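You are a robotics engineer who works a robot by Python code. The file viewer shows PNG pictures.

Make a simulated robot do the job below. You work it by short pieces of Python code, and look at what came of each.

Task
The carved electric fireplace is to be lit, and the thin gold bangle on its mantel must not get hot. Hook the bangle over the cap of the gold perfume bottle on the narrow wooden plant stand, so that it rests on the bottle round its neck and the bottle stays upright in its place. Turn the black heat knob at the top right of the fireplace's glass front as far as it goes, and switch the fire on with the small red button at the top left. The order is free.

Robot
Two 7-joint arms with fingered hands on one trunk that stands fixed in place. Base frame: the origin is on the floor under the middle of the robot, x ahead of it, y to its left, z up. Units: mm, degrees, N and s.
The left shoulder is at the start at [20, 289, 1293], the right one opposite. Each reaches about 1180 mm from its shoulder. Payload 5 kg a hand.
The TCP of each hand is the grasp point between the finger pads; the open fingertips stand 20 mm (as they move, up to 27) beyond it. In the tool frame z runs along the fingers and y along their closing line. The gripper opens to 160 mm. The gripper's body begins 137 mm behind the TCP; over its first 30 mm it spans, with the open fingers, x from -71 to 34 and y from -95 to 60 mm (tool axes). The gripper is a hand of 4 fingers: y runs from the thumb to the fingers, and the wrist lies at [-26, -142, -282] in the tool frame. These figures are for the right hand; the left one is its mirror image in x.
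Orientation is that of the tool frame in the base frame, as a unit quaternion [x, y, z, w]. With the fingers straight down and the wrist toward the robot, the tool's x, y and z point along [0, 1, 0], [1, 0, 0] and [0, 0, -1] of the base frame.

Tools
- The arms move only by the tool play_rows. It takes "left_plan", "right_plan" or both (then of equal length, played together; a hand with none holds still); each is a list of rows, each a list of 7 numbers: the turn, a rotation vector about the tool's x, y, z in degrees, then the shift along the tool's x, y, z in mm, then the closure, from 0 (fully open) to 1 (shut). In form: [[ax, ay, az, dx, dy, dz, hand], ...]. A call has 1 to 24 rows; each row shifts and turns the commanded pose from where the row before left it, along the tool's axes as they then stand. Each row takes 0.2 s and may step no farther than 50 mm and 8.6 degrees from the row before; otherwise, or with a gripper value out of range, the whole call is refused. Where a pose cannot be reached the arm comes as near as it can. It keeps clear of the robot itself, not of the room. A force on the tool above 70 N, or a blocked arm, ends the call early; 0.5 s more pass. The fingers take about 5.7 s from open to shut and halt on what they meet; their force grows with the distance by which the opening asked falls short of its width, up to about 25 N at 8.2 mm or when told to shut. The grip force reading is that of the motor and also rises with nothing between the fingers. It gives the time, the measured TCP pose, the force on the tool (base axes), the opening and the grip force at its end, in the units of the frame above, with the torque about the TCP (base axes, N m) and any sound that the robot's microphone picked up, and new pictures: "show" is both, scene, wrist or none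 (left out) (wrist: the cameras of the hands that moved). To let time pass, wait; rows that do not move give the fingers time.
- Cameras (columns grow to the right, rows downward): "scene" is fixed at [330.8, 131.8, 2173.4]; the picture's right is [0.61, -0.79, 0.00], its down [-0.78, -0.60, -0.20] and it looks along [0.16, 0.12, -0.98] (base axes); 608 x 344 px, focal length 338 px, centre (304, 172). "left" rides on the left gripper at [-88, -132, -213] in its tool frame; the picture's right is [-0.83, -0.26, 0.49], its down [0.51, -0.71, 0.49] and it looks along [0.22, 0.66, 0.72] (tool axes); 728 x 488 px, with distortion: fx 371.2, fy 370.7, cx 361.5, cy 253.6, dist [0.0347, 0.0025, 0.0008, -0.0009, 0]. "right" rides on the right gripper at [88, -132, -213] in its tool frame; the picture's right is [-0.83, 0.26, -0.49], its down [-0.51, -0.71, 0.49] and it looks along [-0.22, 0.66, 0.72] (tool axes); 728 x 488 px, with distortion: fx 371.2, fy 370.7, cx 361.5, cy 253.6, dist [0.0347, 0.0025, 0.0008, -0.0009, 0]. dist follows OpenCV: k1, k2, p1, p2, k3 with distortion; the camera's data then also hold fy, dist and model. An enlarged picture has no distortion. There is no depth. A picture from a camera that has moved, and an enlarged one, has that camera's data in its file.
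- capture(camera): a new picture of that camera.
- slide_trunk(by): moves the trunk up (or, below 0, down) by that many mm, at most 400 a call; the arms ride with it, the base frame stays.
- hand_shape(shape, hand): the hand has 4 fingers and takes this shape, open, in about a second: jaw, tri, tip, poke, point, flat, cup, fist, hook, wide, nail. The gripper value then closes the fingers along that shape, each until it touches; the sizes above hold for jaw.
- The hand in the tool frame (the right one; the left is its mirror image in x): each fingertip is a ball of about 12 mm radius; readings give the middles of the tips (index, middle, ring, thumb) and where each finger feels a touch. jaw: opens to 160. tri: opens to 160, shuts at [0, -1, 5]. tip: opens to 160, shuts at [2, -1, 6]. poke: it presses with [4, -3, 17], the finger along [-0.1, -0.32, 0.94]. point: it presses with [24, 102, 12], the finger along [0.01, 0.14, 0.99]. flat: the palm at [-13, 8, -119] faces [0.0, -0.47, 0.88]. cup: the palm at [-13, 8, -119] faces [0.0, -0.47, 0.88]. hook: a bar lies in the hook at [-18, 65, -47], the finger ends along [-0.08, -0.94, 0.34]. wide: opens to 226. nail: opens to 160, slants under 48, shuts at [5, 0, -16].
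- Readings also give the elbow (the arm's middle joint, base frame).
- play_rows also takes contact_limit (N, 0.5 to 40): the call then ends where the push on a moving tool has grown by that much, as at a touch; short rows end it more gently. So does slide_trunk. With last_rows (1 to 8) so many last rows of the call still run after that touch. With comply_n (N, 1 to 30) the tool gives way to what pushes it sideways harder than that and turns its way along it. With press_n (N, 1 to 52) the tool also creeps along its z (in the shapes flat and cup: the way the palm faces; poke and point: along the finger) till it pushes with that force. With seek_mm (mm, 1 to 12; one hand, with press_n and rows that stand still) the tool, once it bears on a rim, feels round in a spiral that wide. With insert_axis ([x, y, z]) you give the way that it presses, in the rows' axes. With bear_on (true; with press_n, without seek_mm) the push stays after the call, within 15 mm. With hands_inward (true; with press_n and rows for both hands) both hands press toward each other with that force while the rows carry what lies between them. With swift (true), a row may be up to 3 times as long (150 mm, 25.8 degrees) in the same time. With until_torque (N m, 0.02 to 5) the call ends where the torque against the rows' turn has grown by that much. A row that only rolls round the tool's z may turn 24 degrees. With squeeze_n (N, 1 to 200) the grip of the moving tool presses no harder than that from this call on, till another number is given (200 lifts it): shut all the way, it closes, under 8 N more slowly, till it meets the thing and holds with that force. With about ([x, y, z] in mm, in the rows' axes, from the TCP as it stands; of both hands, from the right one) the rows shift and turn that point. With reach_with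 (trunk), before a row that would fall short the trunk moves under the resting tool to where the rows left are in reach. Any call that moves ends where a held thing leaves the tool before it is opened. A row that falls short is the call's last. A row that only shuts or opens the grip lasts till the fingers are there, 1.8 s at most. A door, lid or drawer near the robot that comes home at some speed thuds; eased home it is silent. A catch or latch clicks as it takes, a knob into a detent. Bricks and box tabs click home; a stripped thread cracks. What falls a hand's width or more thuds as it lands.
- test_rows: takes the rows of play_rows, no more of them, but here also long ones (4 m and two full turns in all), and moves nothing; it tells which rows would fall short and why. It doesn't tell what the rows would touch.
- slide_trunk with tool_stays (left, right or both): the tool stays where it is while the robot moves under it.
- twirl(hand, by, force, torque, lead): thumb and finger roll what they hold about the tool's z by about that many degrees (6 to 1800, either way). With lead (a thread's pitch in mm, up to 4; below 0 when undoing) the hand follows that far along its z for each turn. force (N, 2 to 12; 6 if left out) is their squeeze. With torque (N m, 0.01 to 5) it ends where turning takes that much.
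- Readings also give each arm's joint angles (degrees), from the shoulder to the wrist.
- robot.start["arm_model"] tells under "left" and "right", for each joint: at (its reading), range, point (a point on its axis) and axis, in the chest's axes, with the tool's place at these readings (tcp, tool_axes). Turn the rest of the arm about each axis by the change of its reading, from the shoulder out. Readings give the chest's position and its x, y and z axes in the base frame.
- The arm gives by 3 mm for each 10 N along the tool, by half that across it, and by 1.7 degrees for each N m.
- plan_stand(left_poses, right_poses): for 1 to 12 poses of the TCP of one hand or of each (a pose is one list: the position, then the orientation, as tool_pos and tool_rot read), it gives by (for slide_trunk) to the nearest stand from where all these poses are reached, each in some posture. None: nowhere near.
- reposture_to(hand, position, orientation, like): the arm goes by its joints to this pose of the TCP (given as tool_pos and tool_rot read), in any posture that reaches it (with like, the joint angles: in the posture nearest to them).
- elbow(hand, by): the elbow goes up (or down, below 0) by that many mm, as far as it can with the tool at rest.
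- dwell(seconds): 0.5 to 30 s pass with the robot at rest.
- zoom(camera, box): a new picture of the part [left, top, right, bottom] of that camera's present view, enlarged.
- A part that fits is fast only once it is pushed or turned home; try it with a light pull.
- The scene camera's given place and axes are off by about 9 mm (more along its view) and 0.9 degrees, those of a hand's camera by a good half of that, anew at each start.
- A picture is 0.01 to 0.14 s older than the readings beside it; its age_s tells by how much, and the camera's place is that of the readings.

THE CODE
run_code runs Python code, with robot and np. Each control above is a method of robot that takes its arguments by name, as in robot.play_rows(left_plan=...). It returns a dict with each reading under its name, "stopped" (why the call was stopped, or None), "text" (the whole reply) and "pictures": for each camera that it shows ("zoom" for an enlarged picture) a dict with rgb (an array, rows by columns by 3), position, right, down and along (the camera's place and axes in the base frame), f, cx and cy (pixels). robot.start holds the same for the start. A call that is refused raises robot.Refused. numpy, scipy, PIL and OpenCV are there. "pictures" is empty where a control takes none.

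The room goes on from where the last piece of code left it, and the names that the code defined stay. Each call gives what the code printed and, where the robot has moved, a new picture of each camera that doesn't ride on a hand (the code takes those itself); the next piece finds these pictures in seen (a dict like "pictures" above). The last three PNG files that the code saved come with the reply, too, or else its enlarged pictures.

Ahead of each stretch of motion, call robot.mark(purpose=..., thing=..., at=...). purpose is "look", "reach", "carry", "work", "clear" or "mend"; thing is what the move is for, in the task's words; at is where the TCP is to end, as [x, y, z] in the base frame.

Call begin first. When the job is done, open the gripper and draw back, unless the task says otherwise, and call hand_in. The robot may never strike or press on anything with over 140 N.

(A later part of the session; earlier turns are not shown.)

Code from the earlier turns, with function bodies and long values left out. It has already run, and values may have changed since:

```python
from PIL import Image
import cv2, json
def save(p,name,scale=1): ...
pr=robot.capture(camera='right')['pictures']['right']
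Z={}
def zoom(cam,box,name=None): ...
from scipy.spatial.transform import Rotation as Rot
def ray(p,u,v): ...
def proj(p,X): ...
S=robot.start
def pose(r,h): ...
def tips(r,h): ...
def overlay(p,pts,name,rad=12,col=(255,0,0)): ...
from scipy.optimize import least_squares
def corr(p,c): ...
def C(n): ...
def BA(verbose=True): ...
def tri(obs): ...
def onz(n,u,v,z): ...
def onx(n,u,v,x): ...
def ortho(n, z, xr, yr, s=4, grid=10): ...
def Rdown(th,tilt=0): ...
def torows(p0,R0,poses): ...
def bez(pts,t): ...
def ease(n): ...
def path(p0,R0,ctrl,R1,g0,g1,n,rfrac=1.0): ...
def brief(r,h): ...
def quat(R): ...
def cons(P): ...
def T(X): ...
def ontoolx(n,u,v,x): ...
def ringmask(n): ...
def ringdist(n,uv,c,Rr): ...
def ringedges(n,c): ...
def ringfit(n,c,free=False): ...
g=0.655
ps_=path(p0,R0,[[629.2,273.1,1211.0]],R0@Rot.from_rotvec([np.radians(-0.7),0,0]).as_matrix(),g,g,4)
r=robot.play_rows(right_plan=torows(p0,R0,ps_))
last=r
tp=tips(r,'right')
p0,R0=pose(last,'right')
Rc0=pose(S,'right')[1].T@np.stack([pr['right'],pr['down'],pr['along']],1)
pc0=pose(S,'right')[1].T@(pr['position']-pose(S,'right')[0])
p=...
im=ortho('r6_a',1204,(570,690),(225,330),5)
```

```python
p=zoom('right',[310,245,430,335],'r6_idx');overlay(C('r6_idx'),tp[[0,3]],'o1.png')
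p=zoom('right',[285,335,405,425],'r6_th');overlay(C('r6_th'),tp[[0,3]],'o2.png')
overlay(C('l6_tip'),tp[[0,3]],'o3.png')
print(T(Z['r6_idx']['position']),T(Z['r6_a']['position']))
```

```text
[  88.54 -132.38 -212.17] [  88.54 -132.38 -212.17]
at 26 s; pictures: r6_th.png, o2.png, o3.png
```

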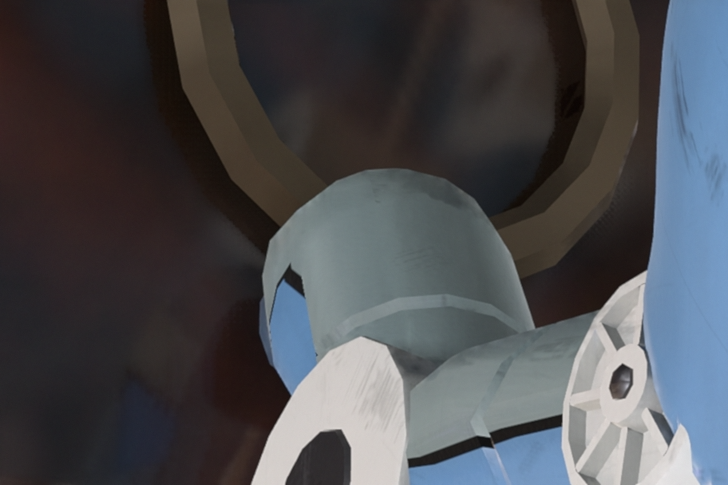

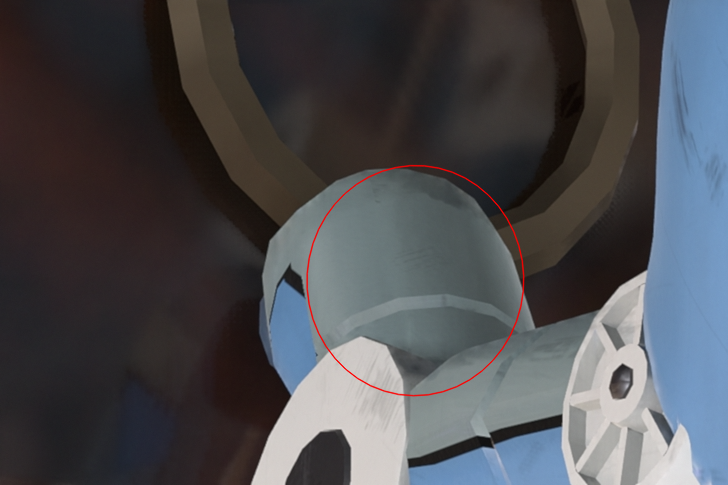

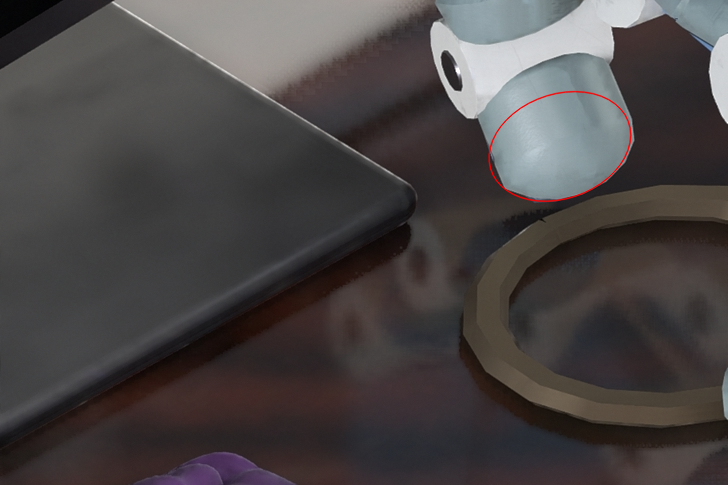

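```python
d=R0.T@np.array([-0.7,0.4,-1.5])
r=robot.play_rows(right_plan=[[0,0,0,*map(float,d),g]]+[[0,0,0,0,0,0,g]]*3,press_n=2.0);last=r;brief(r,'right');tp=tips(r,'right');print(tp)
p=zoom('right',[250,240,450,450],'r7_a')
p=zoom('left',[660,100,728,200],'l7_tip')
```

```text
stopped: None t 27.4
   right_tool_pos [627.1, 273.9, 1207.3]
   right_tool_rot [0.777, 0.629, 0.006, 0.006]
   right_ft_force [-0.3, -0.2, 3.0]
   right_mean force [0.05, -0.3, 1.15]
   right_moment [0.03, 0.01, -0.02]
   right_width 55.0
   right_grip_force 0.0
   right_shape nail
   right_fingertips [[2.3, 40.1, -9.0], [-16.5, -6.3, -73.6], [-45.6, -10.0, -86.7], [2.3, -41.4, -9.7]]
   right_touch [[3.4, 32.8, -1.2], None, None, [0.5, -32.7, -1.0]]
   right_joint angles [132.8, -19.0, 67.3, 70.0, 102.8, 76.1, -84.4]
   right_elbow [329.0, -112.5, 1563.4]
   right joints allow a turn about the tool's z of [10.0, -80.0]
   trunk travel left (down, up) [-294.0, 396.0]
   chest position [7.8, 6.0, 1292.2]
[[ 666.64  267.82 1216.98]
 [ 616.26  259.2  1280.75]
 [ 606.36  231.54 1293.74]
 [ 586.93  284.79 1216.3 ]]
at 27 s; pictures: scene, r7_a.png, l7_tip.png
```

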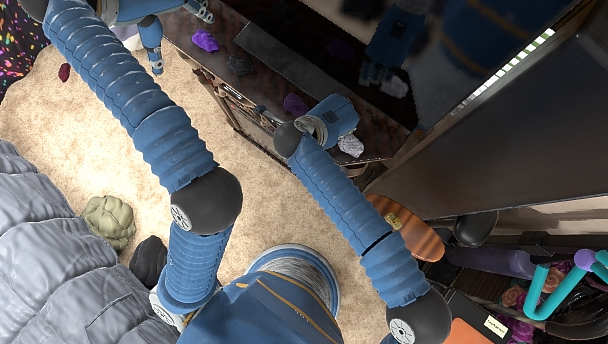

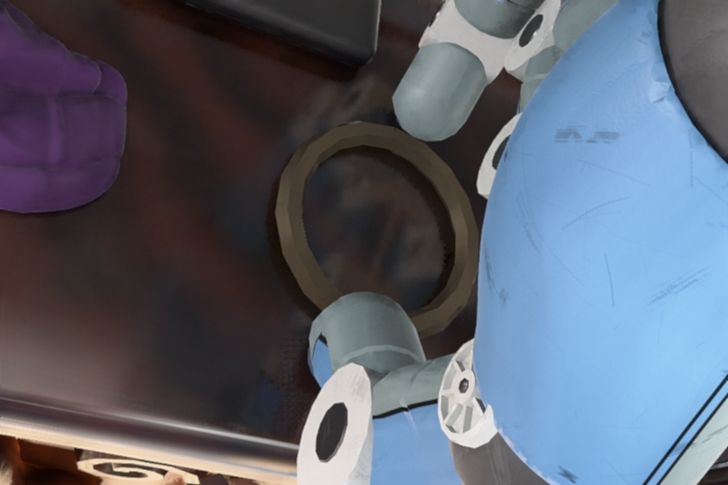

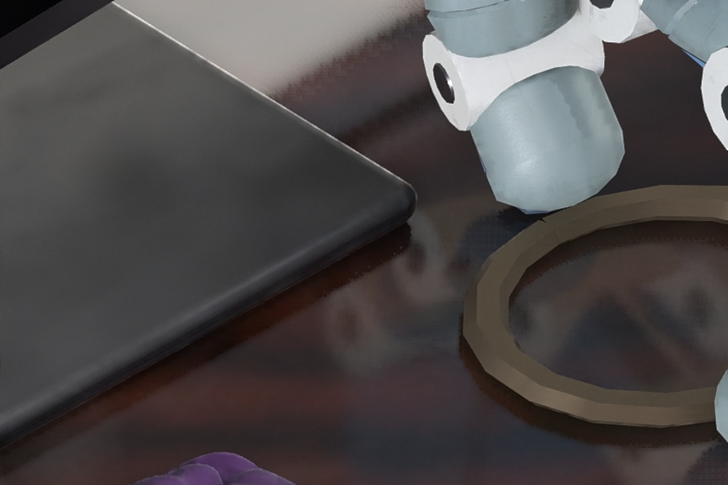

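```python
g=0.70
r=robot.play_rows(right_plan=[[0,0,0,0,0,0,g]]*3,press_n=2.0,squeeze_n=10);last=r;brief(r,'right');tp=tips(r,'right');print(tp)
p=zoom('right',[250,240,450,450],'r8_a')
p=zoom('left',[660,100,728,200],'l8_tip')
```

```text
stopped: None t 28.2
   right_tool_pos [626.6, 273.4, 1207.8]
   right_tool_rot [0.778, 0.629, 0.009, 0.008]
   right_ft_force [0.2, 0.8, 3.2]
   right_mean force [-0.14, -0.05, 3.64]
   right_moment [0.02, -0.02, 0.01]
   right_width 54.5
   right_grip_force 4.7
   right_shape nail
   right_fingertips [[3.4, 37.6, -9.4], [-14.8, -4.6, -82.2], [-45.1, -10.9, -93.8], [1.6, -38.8, -10.7]]
   right_touch [[2.2, 33.5, 0.4], None, None, [1.0, -32.6, -1.1]]
   right_joint angles [132.9, -19.0, 67.3, 70.1, 102.8, 76.1, -84.3]
   right_elbow [328.9, -113.2, 1566.9]
   right joints allow a turn about the tool's z of [10.0, -80.0]
   trunk travel left (down, up) [-294.0, 396.0]
   chest position [7.7, 6.0, 1292.2]
[[ 663.84  268.86 1218.1 ]
 [ 617.03  259.98 1289.81]
 [ 604.25  231.69 1301.14]
 [ 588.75  283.1  1217.58]]
at 28 s; pictures: scene, r8_a.png, l8_tip.png
```

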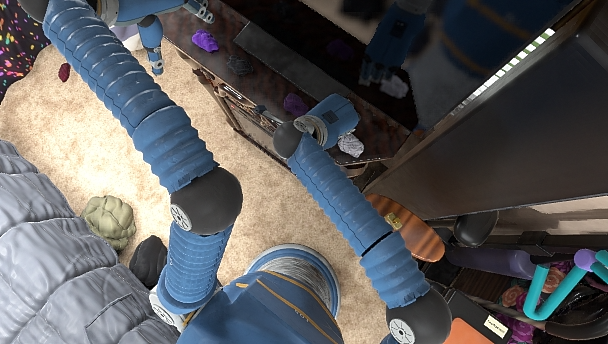

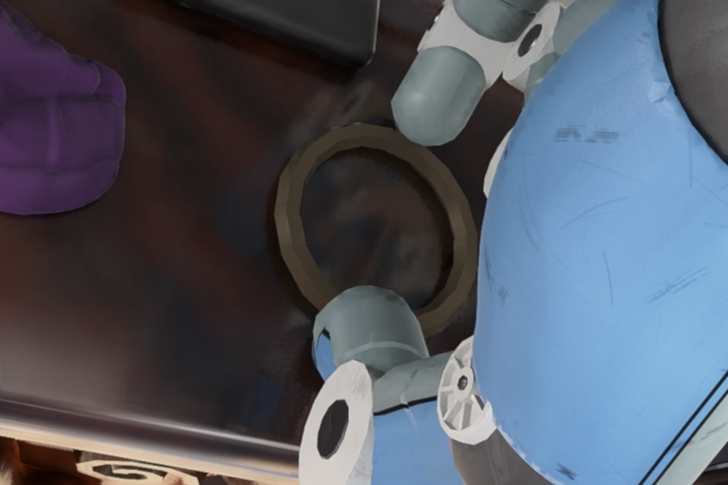

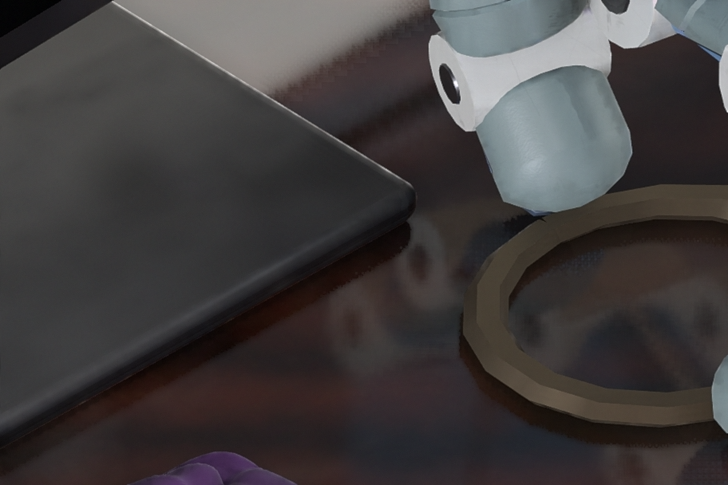

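```python
robot.mark(purpose='carry',thing='thin gold bangle',at=[571,-98,947])
r=robot.play_rows(right_plan=[[0,0,0,0,0,-2,g],[0,0,0,0,0,-5,g],[0,0,0,0,0,-8,g]]);last=r;brief(r,'right');tp=tips(r,'right');print(tp)
p=zoom('right',[250,240,450,450],'r9_a')
p=zoom('left',[660,100,728,200],'l9_tip')
p=zoom('left',[500,0,680,120],'l9_refl')
im=np.clip((p['rgb']/255.)**0.5*300,0,255).astype(np.uint8);Image.fromarray(im).save('l9_refl.png')
```

```text
stopped: None t 29.3
   right_tool_pos [627.7, 274.7, 1221.7]
   right_tool_rot [0.777, 0.629, 0.008, 0.006]
   right_ft_force [-0.5, 0.6, -0.6]
   right_moment [0.0, -0.01, -0.03]
   right_width 53.5
   right_grip_force 10.0
   right_shape nail
   right_fingertips [[3.4, 37.6, -9.4], [-15.6, -4.1, -87.8], [-45.1, -7.7, -99.4], [2.8, -38.8, -12.2]]
   right_touch [[-5.9, 32.4, 1.3], None, None, [-3.6, -32.7, 4.3]]
   right_joint angles [133.3, -18.9, 68.0, 69.0, 103.3, 77.0, -85.7]
   right_elbow [329.6, -113.0, 1566.2]
   right joints allow a turn about the tool's z of [10.0, -70.0]
   trunk travel left (down, up) [-294.0, 396.0]
   chest position [7.9, 6.1, 1292.2]
[[ 664.99  270.19 1231.84]
 [ 618.69  260.23 1309.33]
 [ 608.79  232.12 1320.71]
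 [ 590.1   285.51 1233.16]]
at 29 s; pictures: scene, r9_a.png, l9_tip.png, l9_refl.png
```

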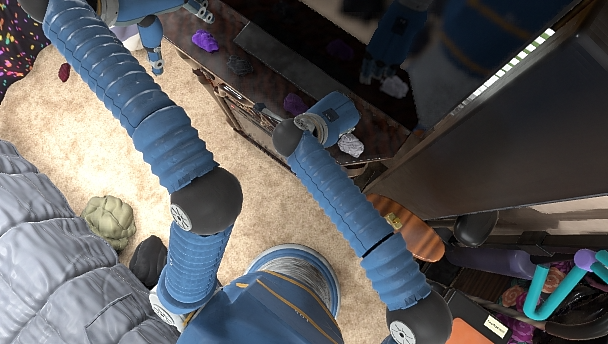

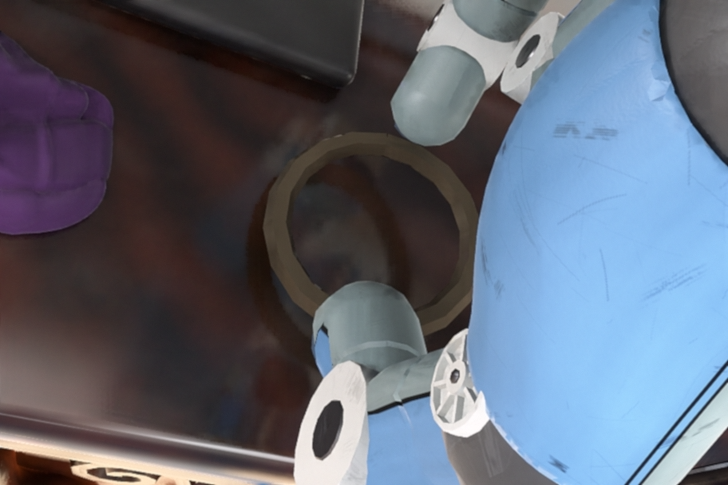

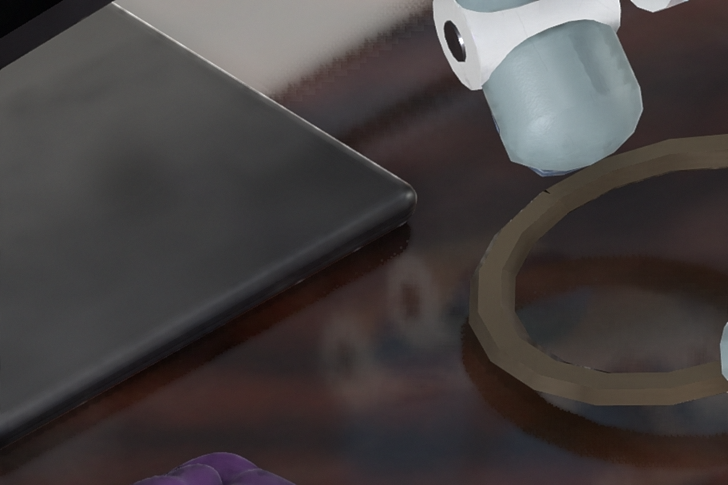

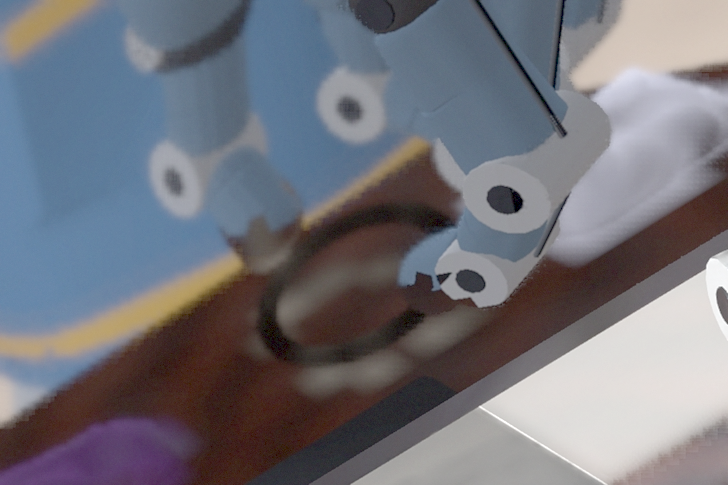

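```python
def ringpts(x,Rr=30,N=360):
    th=np.linspace(0,2*np.pi,N,endpoint=False)
    return x[:3]+(Rr*np.stack([np.cos(th),np.sin(th),0*th],1))@Rot.from_rotvec(np.radians([x[3],x[4],0])).as_matrix().T
def rd(n,uv,x):
    p=C(n);uv=np.array(uv,float);D=((uv[:,0:1]-p['cx'])/p['f'])*p['right']+((uv[:,1:2]-p['cy'])/p['f'])*p['down']+p['along'];D/=np.linalg.norm(D,axis=1)[:,None]
    Q=ringpts(x,N=1440)-p['position'];d2=(Q**2).sum(1)[None]-(D@Q.T)**2
    return np.sqrt(np.maximum(d2.min(1),0))
E={'r9_a':[(264,220),(275,178),(300,152),(335,136),(380,133),(425,148),(458,176),(275,272),(300,305),(287,222),(297,187),(322,165),(365,155),(410,166),(442,191),(459,235),(450,285),(300,270),(455,315)],
   'l9_tip':[(471,295),(490,238),(545,190),(610,154),(675,139),(490,355),(545,391),(650,404),(514,295),(530,252),(600,197),(690,171),(530,337),(600,370),(680,373)]}
def f(x):
    return np.r_[rd('r9_a',E['r9_a'],x[:5])-3.45,rd('l9_tip',E['l9_tip'],np.r_[x[:3]+x[5:],x[3:5]])-3.45,x[5:]*0.3]
s=least_squares(f,[627,276,1217,-18,0,0.1,0.1,0.1],x_scale=1,jac='3-point');print(s.x,s.cost)
p0,R0=pose(last,'right');print(T(s.x[:3]),ringpts(s.x[:5])[:,2].min()-3.5)
r=robot.dwell(seconds=1.0);last=r;brief(r,'right')
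p=zoom('right',[250,240,450,450],'r10_a')
p=zoom('left',[660,100,728,200],'l10_tip')
```

```text
[ 624.52  279.43 1219.53  -14.5     3.85    0.77   -1.18    0.98] 2.6260993502911845
[ 3.95 -4.13  2.11] 1208.2585086529127
stopped: None t 30.3
   right_tool_pos [627.5, 272.6, 1222.0]
   right_tool_rot [0.777, 0.629, 0.007, 0.006]
   right_ft_force [0.1, 0.5, 0.2]
   right_mean force [0.32, 0.47, -0.26]
   right_moment [0.03, 0.01, -0.04]
   right_width 53.5
   right_grip_force 10.1
   right_shape nail
   right_fingertips [[3.4, 37.6, -9.4], [-14.8, -4.1, -90.5], [-44.8, -7.8, -102.5], [2.1, -38.6, -11.1]]
   right_touch [[-5.4, 32.0, 1.4], None, None, [-4.0, -32.9, 3.5]]
   right_joint angles [133.4, -18.7, 68.0, 69.2, 103.3, 77.0, -85.6]
   right_elbow [330.3, -116.0, 1566.4]
   trunk travel left (down, up) [-294.0, 396.0]
   chest position [8.0, 6.1, 1292.2]
at 30 s; pictures: scene, r10_a.png, l10_tip.png
```

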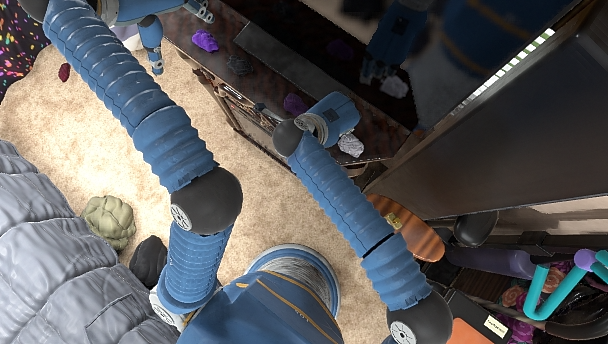

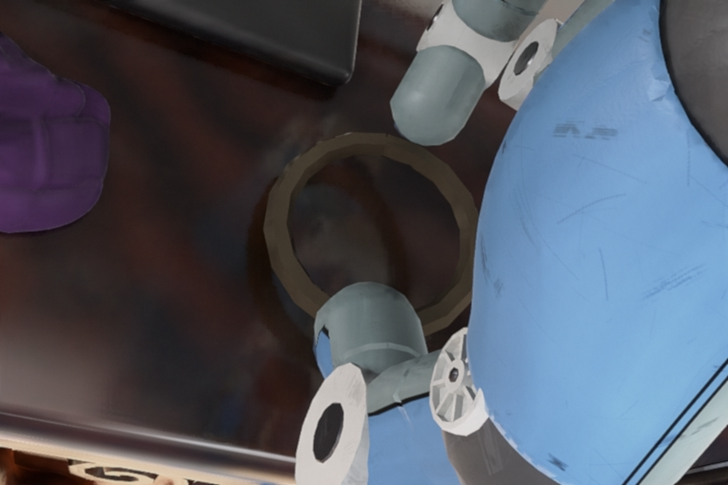

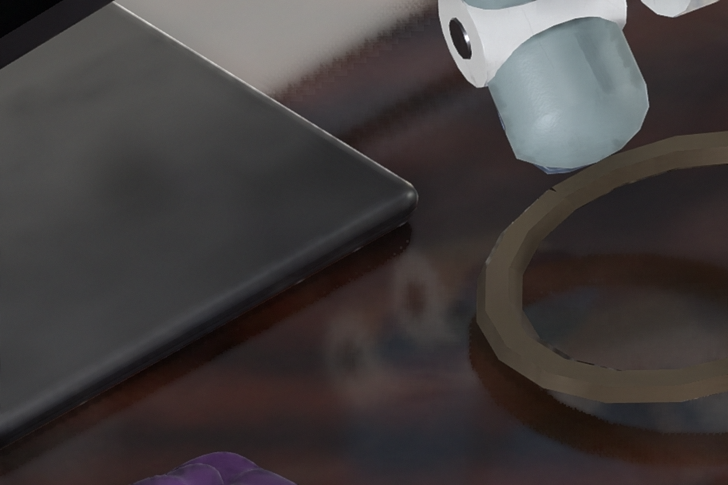

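```python
ringT=T(s.x[:3]);ringN=R0.T@Rot.from_rotvec(np.radians([s.x[3],s.x[4],0])).apply([0,0,1]);print(ringT,ringN)
print('black dome',tri([('s0',474,230),('r2',533,447)]))
print('purple',tri([('s0',519,264),('r2',580,448),('r0',506,417)]))
print('teal',tri([('s0',536,312),('r0',638,470)]))
for z in (0,60,120): print(z,onz('r0',228,383,z),onz('r0',268,418,z),onz('r0',211,412,z))
print('mantel corner2',onz('r_mback',385,365,1195),onz('s_bangle',533,272,1195))
p=zoom('scene',[340,120,560,290],'s10_right')
p=zoom('right',[400,380,728,488],'r10_low')
im=np.clip((Z['r0']['rgb'][200:,170:480]/255.)**0.6*300,0,255).astype(np.uint8);Image.fromarray(im).resize((930,864),Image.LANCZOS).save('o1.png')
```

```text
[ 3.95 -4.13  2.11] [ 0.26  0.03 -0.96]
black dome (array([ 716.67, -366.83,  873.27]), [17.5, 17.5])
purple (array([ 739.18, -607.49,  819.2 ]), [9.6, 5.4, 14.2])
teal (array([ 542.52, -498.16, 1201.22]), [3.9, 3.9])
0 [760.54   8.16   0.  ] [ 704.22 -196.2     0.  ] [643.87  13.88   0.  ]
60 [742.36  13.78  60.  ] [ 688.17 -182.83   60.  ] [630.11  19.28  60.  ]
120 [724.18  19.4  120.  ] [ 672.13 -169.46  120.  ] [616.36  24.68 120.  ]
mantel corner2 [ 671.73   60.83 1195.  ] [ 673.55   60.15 1195.  ]
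at 30 s; pictures: s10_right.png, r10_low.png, o1.png
```

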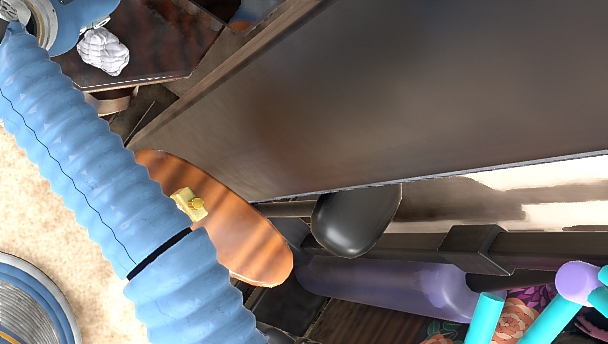

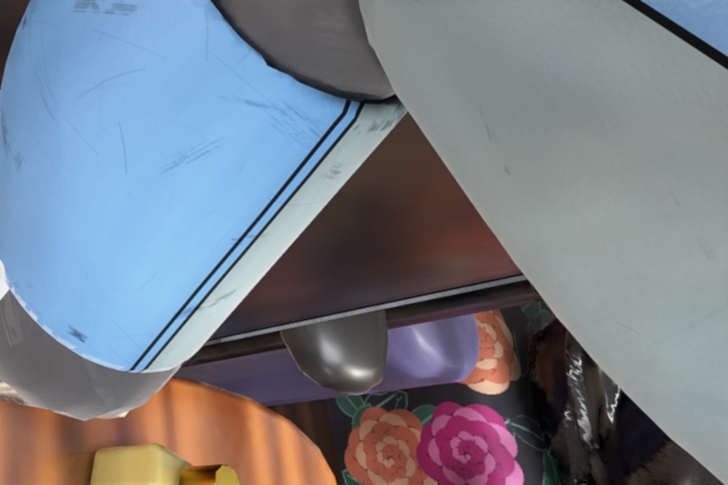

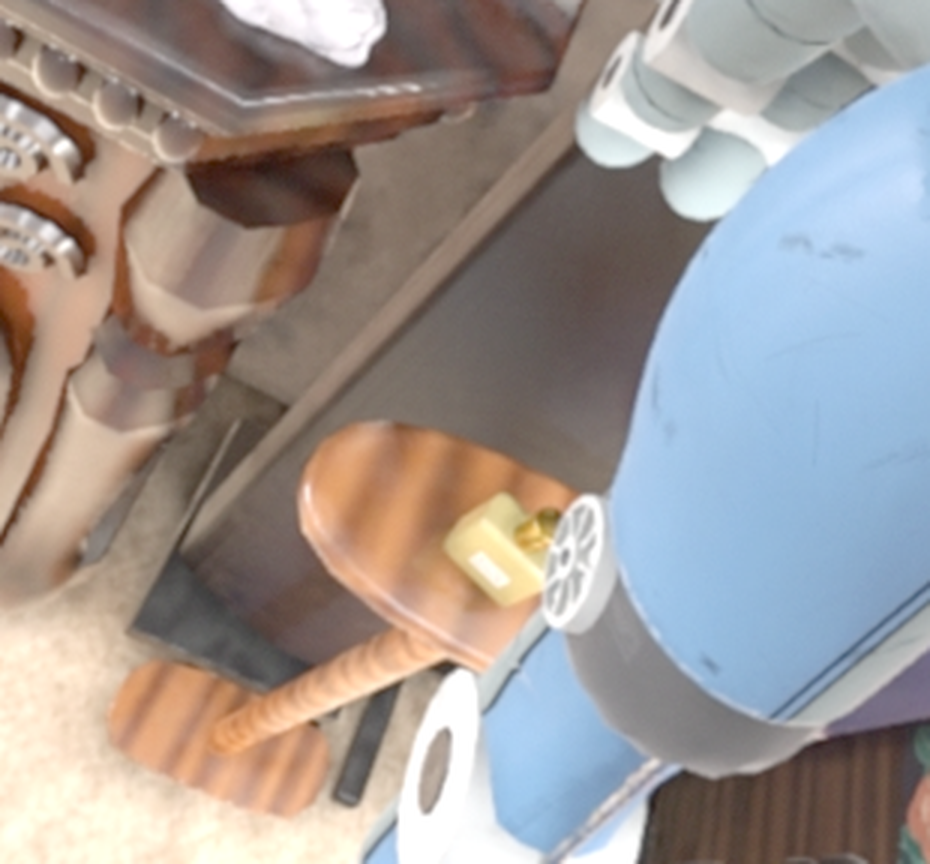

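```python
def plane(n,a,b):
    o,d1=ray(C(n),*a);_,d2=ray(C(n),*b);nn=np.cross(d1,d2);nn/=np.linalg.norm(nn);return nn,nn@o
def lineat(pl1,pl2,z): return np.linalg.solve(np.array([pl1[0],pl2[0],[0,0,1]]),[pl1[1],pl2[1],z])
a=plane('s10_right',(260,203),(606,155));b=plane('r10_low',(215,341),(522,278))
for z in (800,1000,1200): print('board right edge',lineat(a,b,z))
print('bottle shoulder corner',tri([('r10_low',155,445),('s2_bottle',285,107),('r_bottle',399,175)]))
p0,R0=pose(last,'right')
def level(R,frac=1.0):
    n=R@ringN;ax=np.cross(n,[0,0,1]);an=np.arcsin(np.linalg.norm(ax))
    return Rot.from_rotvec(ax/np.linalg.norm(ax)*an*frac).as_matrix()@R
Rp=level(Rdown(-17));print(Rp)
hover=np.array([571,-96.5,1010])-Rp@ringT
ps_=path(p0,R0,[[625,272,1330],[565,-70,1330],[hover[0],hover[1],1230],hover],Rp,g,g,22,rfrac=0.85)
print(np.array([p for p,_,_ in ps_]))
rows=torows(p0,R0,ps_);print(robot.test_rows(right_plan=rows)['text'])
```

```text
board right edge [ 687.89 -236.67  800.  ]
board right edge [ 686.86 -234.23 1000.  ]
board right edge [ 685.83 -231.8  1200.  ]
bottle shoulder corner (array([589.86, -72.61, 938.27]), [1.1, 1.4, 0.8])
[[ 0.28  0.95  0.11]
 [ 0.92 -0.3   0.24]
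 [ 0.26  0.03 -0.96]]
[[ 627.26  272.06 1228.67]
 [ 626.27  267.99 1241.36]
 [ 623.85  256.04 1257.22]
 [ 619.82  234.38 1272.37]
 [ 614.39  203.67 1284.51]
 [ 608.9   171.38 1291.54]
 [ 603.49  138.45 1294.62]
 [ 598.23  105.36 1294.21]
 [ 593.2    72.46 1290.34]
 [ 588.47   40.18 1282.73]
 [ 584.16    9.13 1270.92]
 [ 580.42  -19.71 1254.34]
 [ 577.44  -45.03 1232.66]
 [ 575.34  -65.5  1206.27]
 [ 574.1   -80.52 1176.38]
 [ 573.52  -90.56 1144.43]
 [ 573.37  -96.69 1111.49]
 [ 573.43 -100.03 1078.14]
 [ 573.54 -101.33 1051.35]
 [ 573.6  -101.77 1031.24]
 [ 573.62 -101.88 1017.84]
 [ 573.62 -101.89 1011.13]]
every row is in reach
right fingertips at the last pose, as now bent (base frame): [[611.0, -112.0, 1024.0], [557.0, -136.0, 1095.0], [544.0, -166.0, 1099.0], [537.0, -91.0, 1022.0]]
at 30 s; pictures: scene
```

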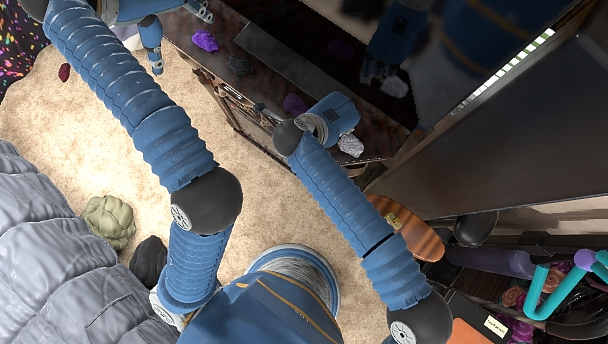

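```python
robot.mark(purpose='carry',thing='thin gold bangle',at=[574,-102,947])
r=robot.play_rows(right_plan=rows);last=r;brief(r,'right')
Z['r11']=robot.capture(camera='right')['pictures']['right'];save(Z['r11'],'r11.png')
p=zoom('right',[250,240,450,450],'r11_a')
```

```text
stopped: None t 35.3
   right_tool_pos [573.3, -103.0, 1010.8]
   right_tool_rot [0.796, 0.59, 0.118, -0.064]
   right_ft_force [-0.2, 0.0, -1.0]
   right_moment [0.0, -0.04, -0.03]
   right_width 53.5
   right_grip_force 9.7
   right_shape nail
   right_fingertips [[3.4, 37.6, -9.4], [-14.8, -4.1, -90.5], [-44.8, -7.8, -102.5], [2.1, -38.6, -11.1]]
   right_touch [[-5.1, 32.1, 1.9], None, None, [-4.4, -33.2, 4.0]]
   right_joint angles [126.9, 29.6, 47.3, 134.9, 51.3, 62.7, -40.9]
   right_elbow [356.5, -488.6, 1515.7]
   right joints allow a turn about the tool's z of [310.0, -260.0]
   trunk travel left (down, up) [-294.0, 396.0]
   chest position [8.4, 2.5, 1291.3]
at 35 s; pictures: scene, r11.png, r11_a.png
```

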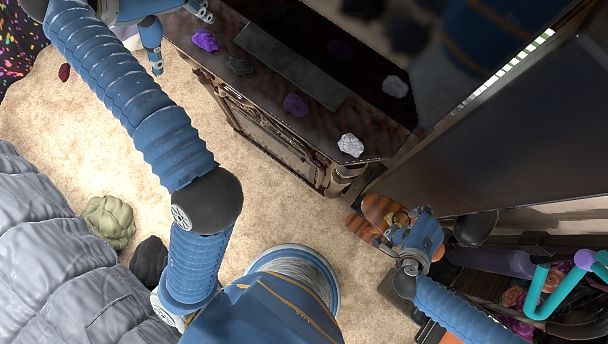

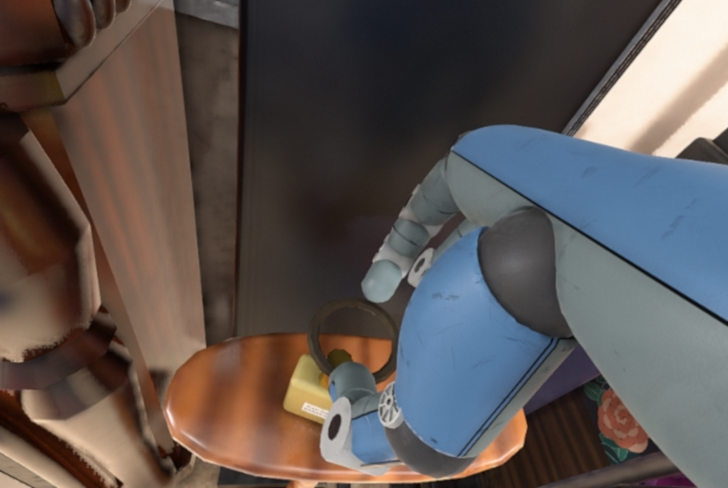

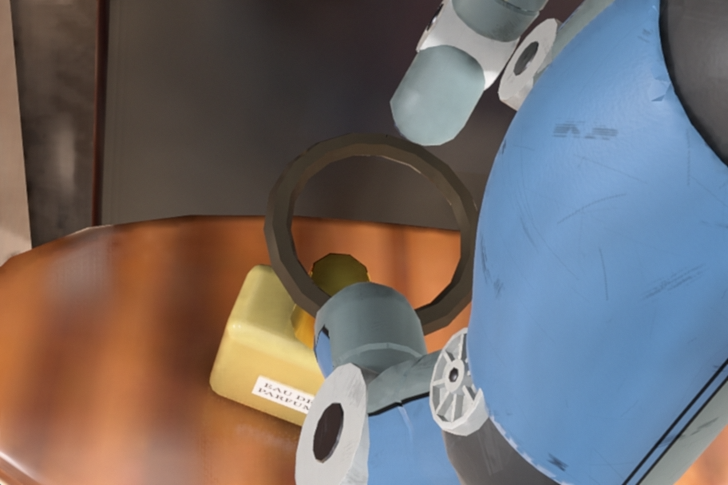

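```python
p0,R0=pose(last,'right')
rc=p0+R0@ringT;print('ring',rc,R0@ringN)
print('cap',tri([('r11_a',340,274),('s2_bottle',326,175),('r_bottle',468,220)]),onz('r11_a',340,274,970))
print('corner',tri([('r11_a',257,266),('r10_low',155,445),('s2_bottle',285,107),('r_bottle',399,175)]))
print('front corner',tri([('r11_a',232,326),('s2_bottle',243,143),('r_bottle',368,215)]))
p=zoom('scene',[365,200,425,240],'s11_bottle')
def drawring(n,x,extra=[]):
    p=C(n);im=np.ascontiguousarray(p['rgb'].astype(np.uint8))
    for Q in [ringpts(np.array(x,float))]+extra:
        cv2.polylines(im,[np.round(proj(p,Q)*16).astype(np.int32)],True,(0,255,0),1,cv2.LINE_AA,4)
    Image.fromarray(im).save(n+'.png')
capc=ringpts(np.array([571,-96.5,970,0,0.]),10.3)
drawring('s11_bottle',[*rc,0,0],[capc]);drawring('r11_a',[*rc,0,0],[capc])
```

```text
ring [ 570.68  -97.62 1009.65] [-0.01  0.    1.  ]
cap (array([569.28, -93.01, 979.72]), [3.1, 1.3, 2.8]) [576.71 -93.64 970.  ]
corner (array([589.64, -70.96, 940.99]), [2.2, 1.6, 1.1, 1.9])
front corner (array([566.04, -63.46, 945.02]), [2.1, 1.8, 1.5])
at 35 s; pictures: s11_bottle.png, r11_a.png
```

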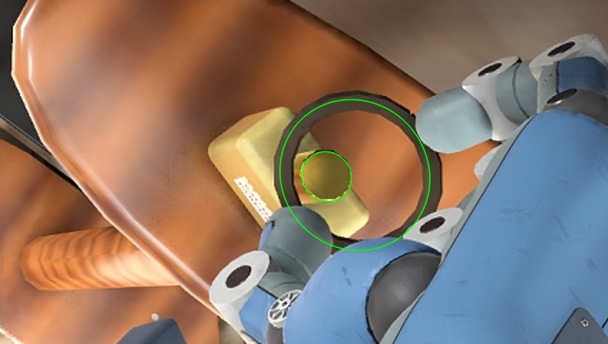

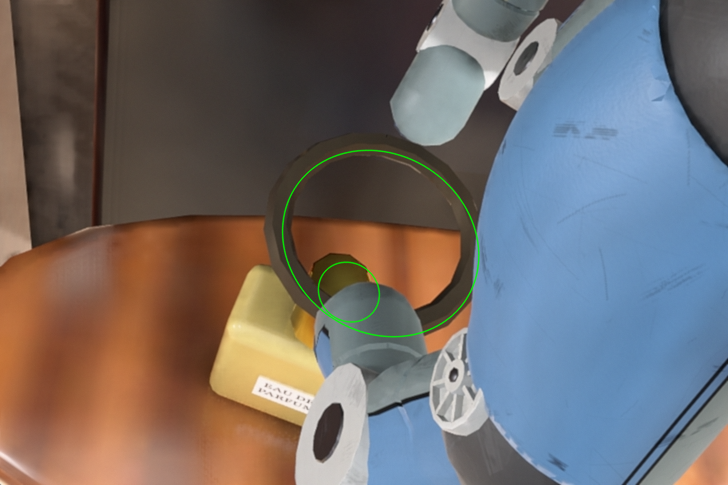

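```python
a=proj(C('s11_bottle'),rc)[0]+[4,-4];b=proj(C('r11_a'),rc)[0]+[-4,-7]
Xr,e1=tri([('s11_bottle',*a),('r11_a',*b)]);Xc,e2=tri([('s11_bottle',326,175),('r11_a',340,274)])
print(Xr,e1,Xc,e2,Xc-Xr)
dl=Xc-Xr
dxy=np.clip(dl[:2],-5,5)*0.8
tgt=p0+np.array([dxy[0],dxy[1],-50.])
ps_=path(p0,R0,[[tgt[0],tgt[1],p0[2]-20],tgt],R0,g,g,8)
r=robot.play_rows(right_plan=torows(p0,R0,ps_),contact_limit=2.5);last=r;brief(r,'right')
p=zoom('right',[250,240,450,450],'r12_a')
p=zoom('scene',[365,200,425,240],'s12_bottle')
```

```text
[ 573.4   -97.53 1008.43] [0.7, 0.7] [568.08 -91.17 987.88] [1.6, 1.6] [ -5.32   6.36 -20.55]
stopped: None t 38.3
   right_tool_pos [570.8, -97.0, 961.4]
   right_tool_rot [0.797, 0.589, 0.118, -0.063]
   right_ft_force [-0.2, 0.1, 0.1]
   right_moment [-0.06, 0.02, -0.02]
   right_width 53.5
   right_grip_force 10.0
   right_shape nail
   right_fingertips [[3.4, 37.6, -9.4], [-14.8, -4.1, -90.5], [-44.8, -7.8, -102.5], [2.1, -38.6, -11.1]]
   right_touch [[-4.6, 32.4, 2.2], None, None, [-4.2, -32.8, 4.2]]
   right_joint angles [120.9, 27.6, 45.8, 134.3, 44.4, 64.8, -36.0]
   right_elbow [382.1, -476.0, 1480.9]
   right joints allow a turn about the tool's z of [320.0, -270.0]
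   trunk travel left (down, up) [-294.0, 396.0]
   chest position [7.4, 1.9, 1290.4]
at 38 s; pictures: scene, r12_a.png, s12_bottle.png
```

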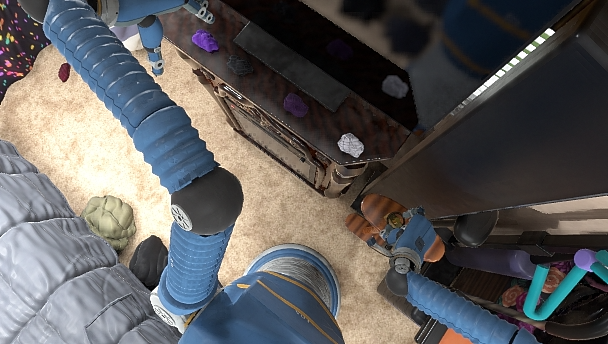

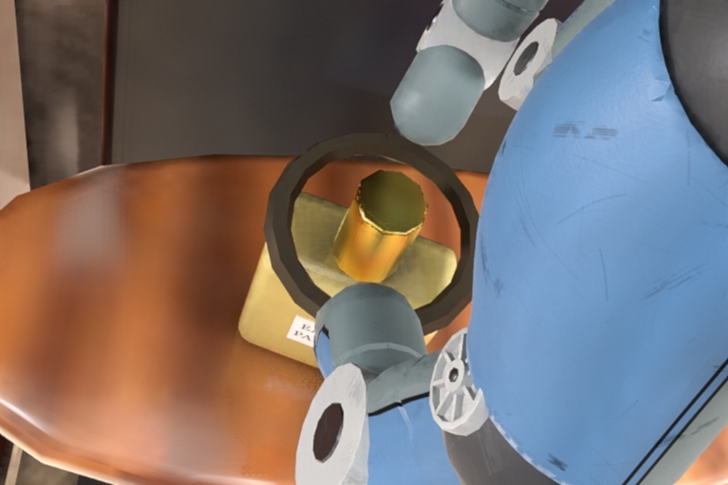

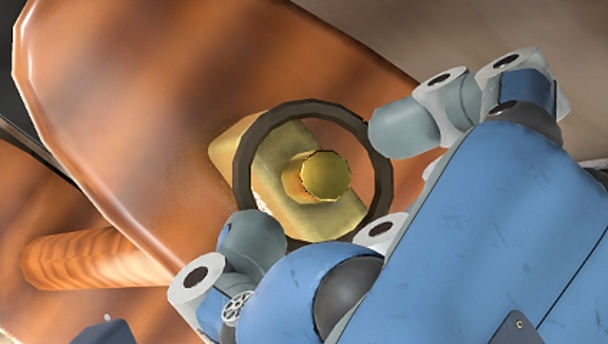

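```python
p0,R0=pose(last,'right')
print('ring',tri([('s12_bottle',313,176),('r12_a',*b)]),'cap',tri([('s12_bottle',326,175),('r12_a',392,201)]),'base',tri([('s12_bottle',308,178),('r12_a',365,250)]))
d=R0.T@np.array([0,0,-1.3])
r=robot.play_rows(right_plan=[[0,0,0,*map(float,d),g]]*9,contact_limit=1.5);last=r;brief(r,'right')
p=zoom('right',[250,240,450,450],'r13_a')
p=zoom('scene',[365,200,425,240],'s13_bottle')
```

```text
ring (array([570.4 , -93.82, 957.56]), [0.6, 0.6]) cap (array([571.06, -94.39, 973.33]), [1.2, 1.2]) base (array([571.94, -94.88, 940.33]), [1.5, 1.5])
stopped: None t 40.5
   right_tool_pos [569.8, -97.2, 950.9]
   right_tool_rot [0.797, 0.589, 0.118, -0.063]
   right_ft_force [0.2, -0.3, -0.7]
   right_moment [-0.02, -0.01, -0.01]
   right_width 53.5
   right_grip_force 10.0
   right_shape nail
   right_fingertips [[3.4, 37.6, -9.4], [-14.8, -4.1, -90.5], [-44.8, -7.8, -102.5], [2.1, -38.6, -11.1]]
   right_touch [[-5.0, 31.8, 2.6], None, None, [-3.8, -33.2, 4.1]]
   right_joint angles [119.0, 27.4, 45.9, 133.9, 42.8, 65.7, -35.5]
   right_elbow [387.9, -473.0, 1472.9]
   right joints allow a turn about the tool's z of [320.0, -270.0]
   trunk travel left (down, up) [-294.0, 396.0]
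   chest position [8.0, 3.0, 1291.1]
at 40 s; pictures: scene, r13_a.png, s13_bottle.png
```

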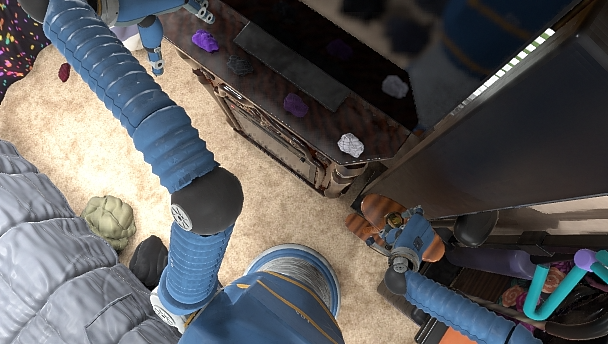

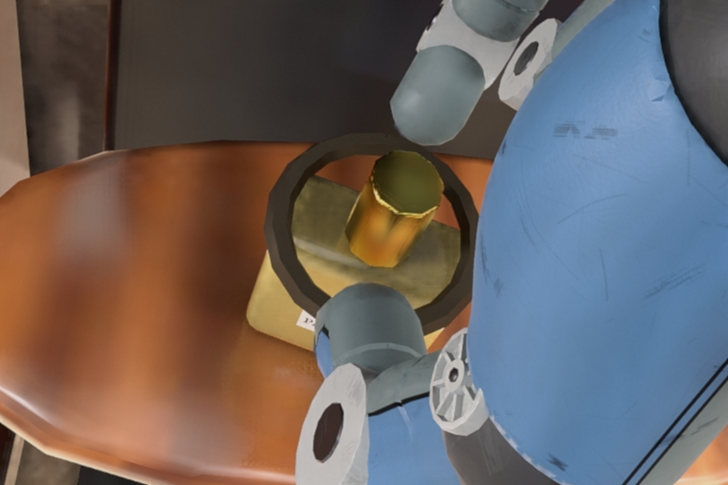

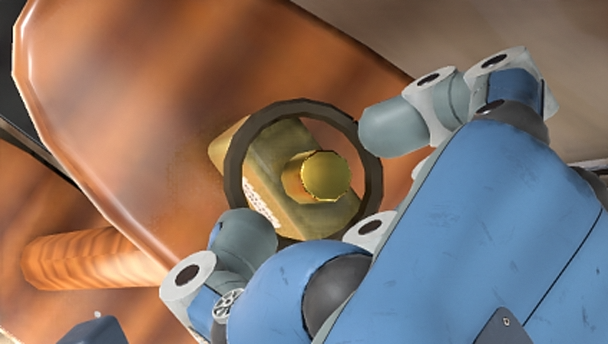

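```python
p0,R0=pose(last,'right')
d1=R0.T@np.array([0.1,-0.8,-1.0]);d=R0.T@np.array([0,0,-1.0])
r=robot.play_rows(right_plan=[[0,0,0,*map(float,d1),g]]*2+[[0,0,0,*map(float,d),g]]*4,contact_limit=1.5);last=r;brief(r,'right')
p=zoom('right',[250,240,450,450],'r14_a')
p=zoom('scene',[365,200,425,240],'s14_bottle')
```

```text
stopped: stopped in row 5 (right hand): the force on the tool changed by as much as was asked; the commanded pose now lies on the row's line, as far along as the tool got t 42.0
   right_tool_pos [570.0, -98.9, 948.8]
   right_tool_rot [0.797, 0.589, 0.118, -0.064]
   right_ft_force [-0.8, -0.4, 0.5]
   right_moment [-0.04, 0.01, 0.01]
   right_width 53.5
   right_grip_force 9.5
   right_shape nail
   right_fingertips [[3.4, 37.6, -9.4], [-14.8, -4.1, -90.5], [-44.8, -7.8, -102.5], [2.1, -38.6, -11.1]]
   right_touch [[-5.2, 32.4, 1.7], None, None, [-4.2, -33.6, 4.3]]
   right_joint angles [118.8, 27.6, 45.5, 133.8, 42.3, 65.4, -35.5]
   right_elbow [388.4, -473.4, 1465.3]
   right joints allow a turn about the tool's z of [320.0, -270.0]
   trunk travel left (down, up) [-294.0, 396.0]
   chest position [7.9, 3.1, 1291.1]
at 42 s; pictures: scene, r14_a.png, s14_bottle.png
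```

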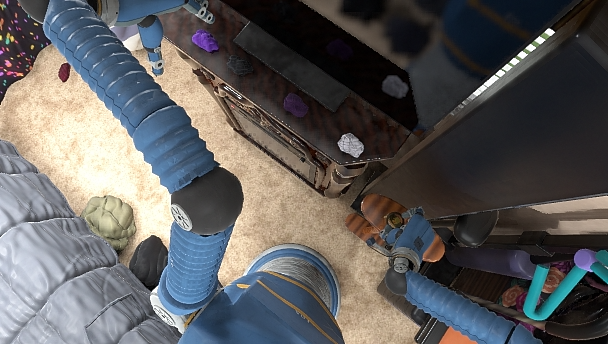

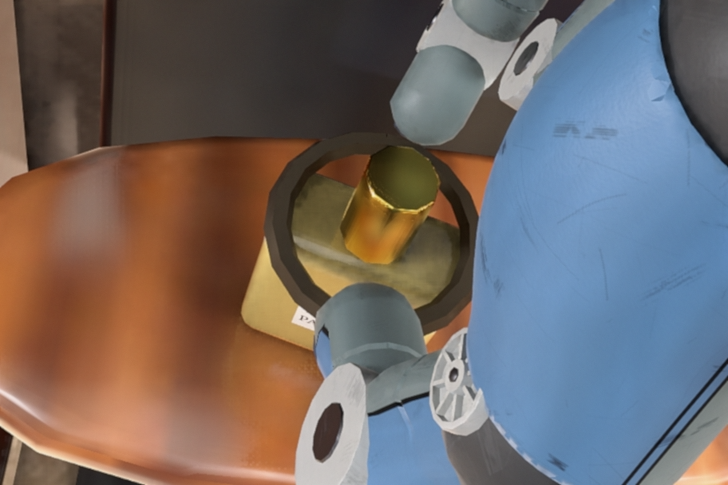

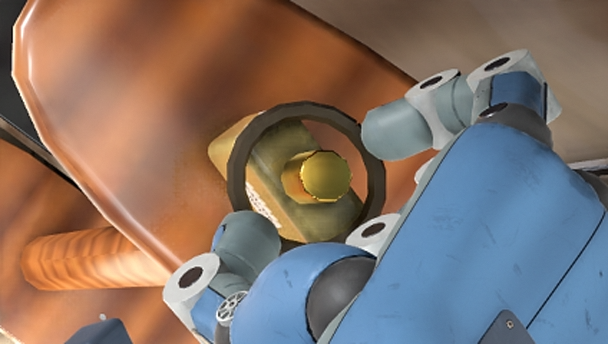

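```python
robot.mark(purpose='clear',thing='thin gold bangle',at=[500,-125,1110])
r=robot.play_rows(right_plan=[[0,0,0,0,0,0,0.55]]*3);last=r;brief(r,'right')
p=zoom('right',[250,240,450,450],'r15_a')
if r['right_width']>66 and not r.get('right_touch'):
    p0,R0=pose(last,'right')
    ps_=path(p0,R0,[p0+[0,0,110],[545,-110,1090],[500,-125,1110]],R0,0.55,0.25,11)
    r=robot.play_rows(right_plan=torows(p0,R0,ps_));last=r;brief(r,'right')
    p=zoom('right',[200,260,400,460],'r16_a')
    p=zoom('scene',[365,200,425,240],'s16_bottle')
```

```text
stopped: None t 43.8
   right_tool_pos [569.9, -98.9, 948.6]
   right_tool_rot [0.797, 0.589, 0.118, -0.063]
   right_ft_force [0.4, 0.1, 0.6]
   right_mean force [-0.23, 0.21, 0.23]
   right_moment [-0.01, 0.0, -0.01]
   right_width 71.9
   right_grip_force 0.1
   right_shape nail
   right_fingertips [[-0.2, 48.2, 7.5], [-16.3, -5.3, -74.3], [-45.3, -11.1, -87.2], [0.9, -50.5, 5.0]]
   right_joint angles [118.8, 27.6, 45.5, 133.9, 42.2, 65.5, -35.4]
   right_elbow [388.4, -473.4, 1465.3]
   right joints allow a turn about the tool's z of [320.0, -270.0]
   trunk travel left (down, up) [-294.0, 396.0]
   chest position [7.9, 3.1, 1291.1]
stopped: None t 47.1
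   right_tool_pos [501.5, -125.2, 1110.2]
   right_tool_rot [0.797, 0.589, 0.119, -0.063]
   right_ft_force [0.0, 0.4, -0.1]
   right_moment [0.05, 0.03, 0.0]
   right_width 121.8
   right_grip_force 0.1
   right_shape nail
   right_fingertips [[0.3, 72.2, 6.9], [-16.3, -5.3, -74.3], [-45.3, -11.1, -87.2], [0.2, -73.2, 5.3]]
   right_joint angles [141.9, 36.5, 51.9, 144.7, 67.0, 64.7, -46.9]
   right_elbow [269.4, -533.4, 1575.1]
   right joints allow a turn about the tool's z of [310.0, 0.0]
   trunk travel left (down, up) [-294.0, 396.0]
   chest position [8.3, 2.1, 1291.7]
at 47 s; pictures: scene, r15_a.png, r16_a.png, s16_bottle.png
```

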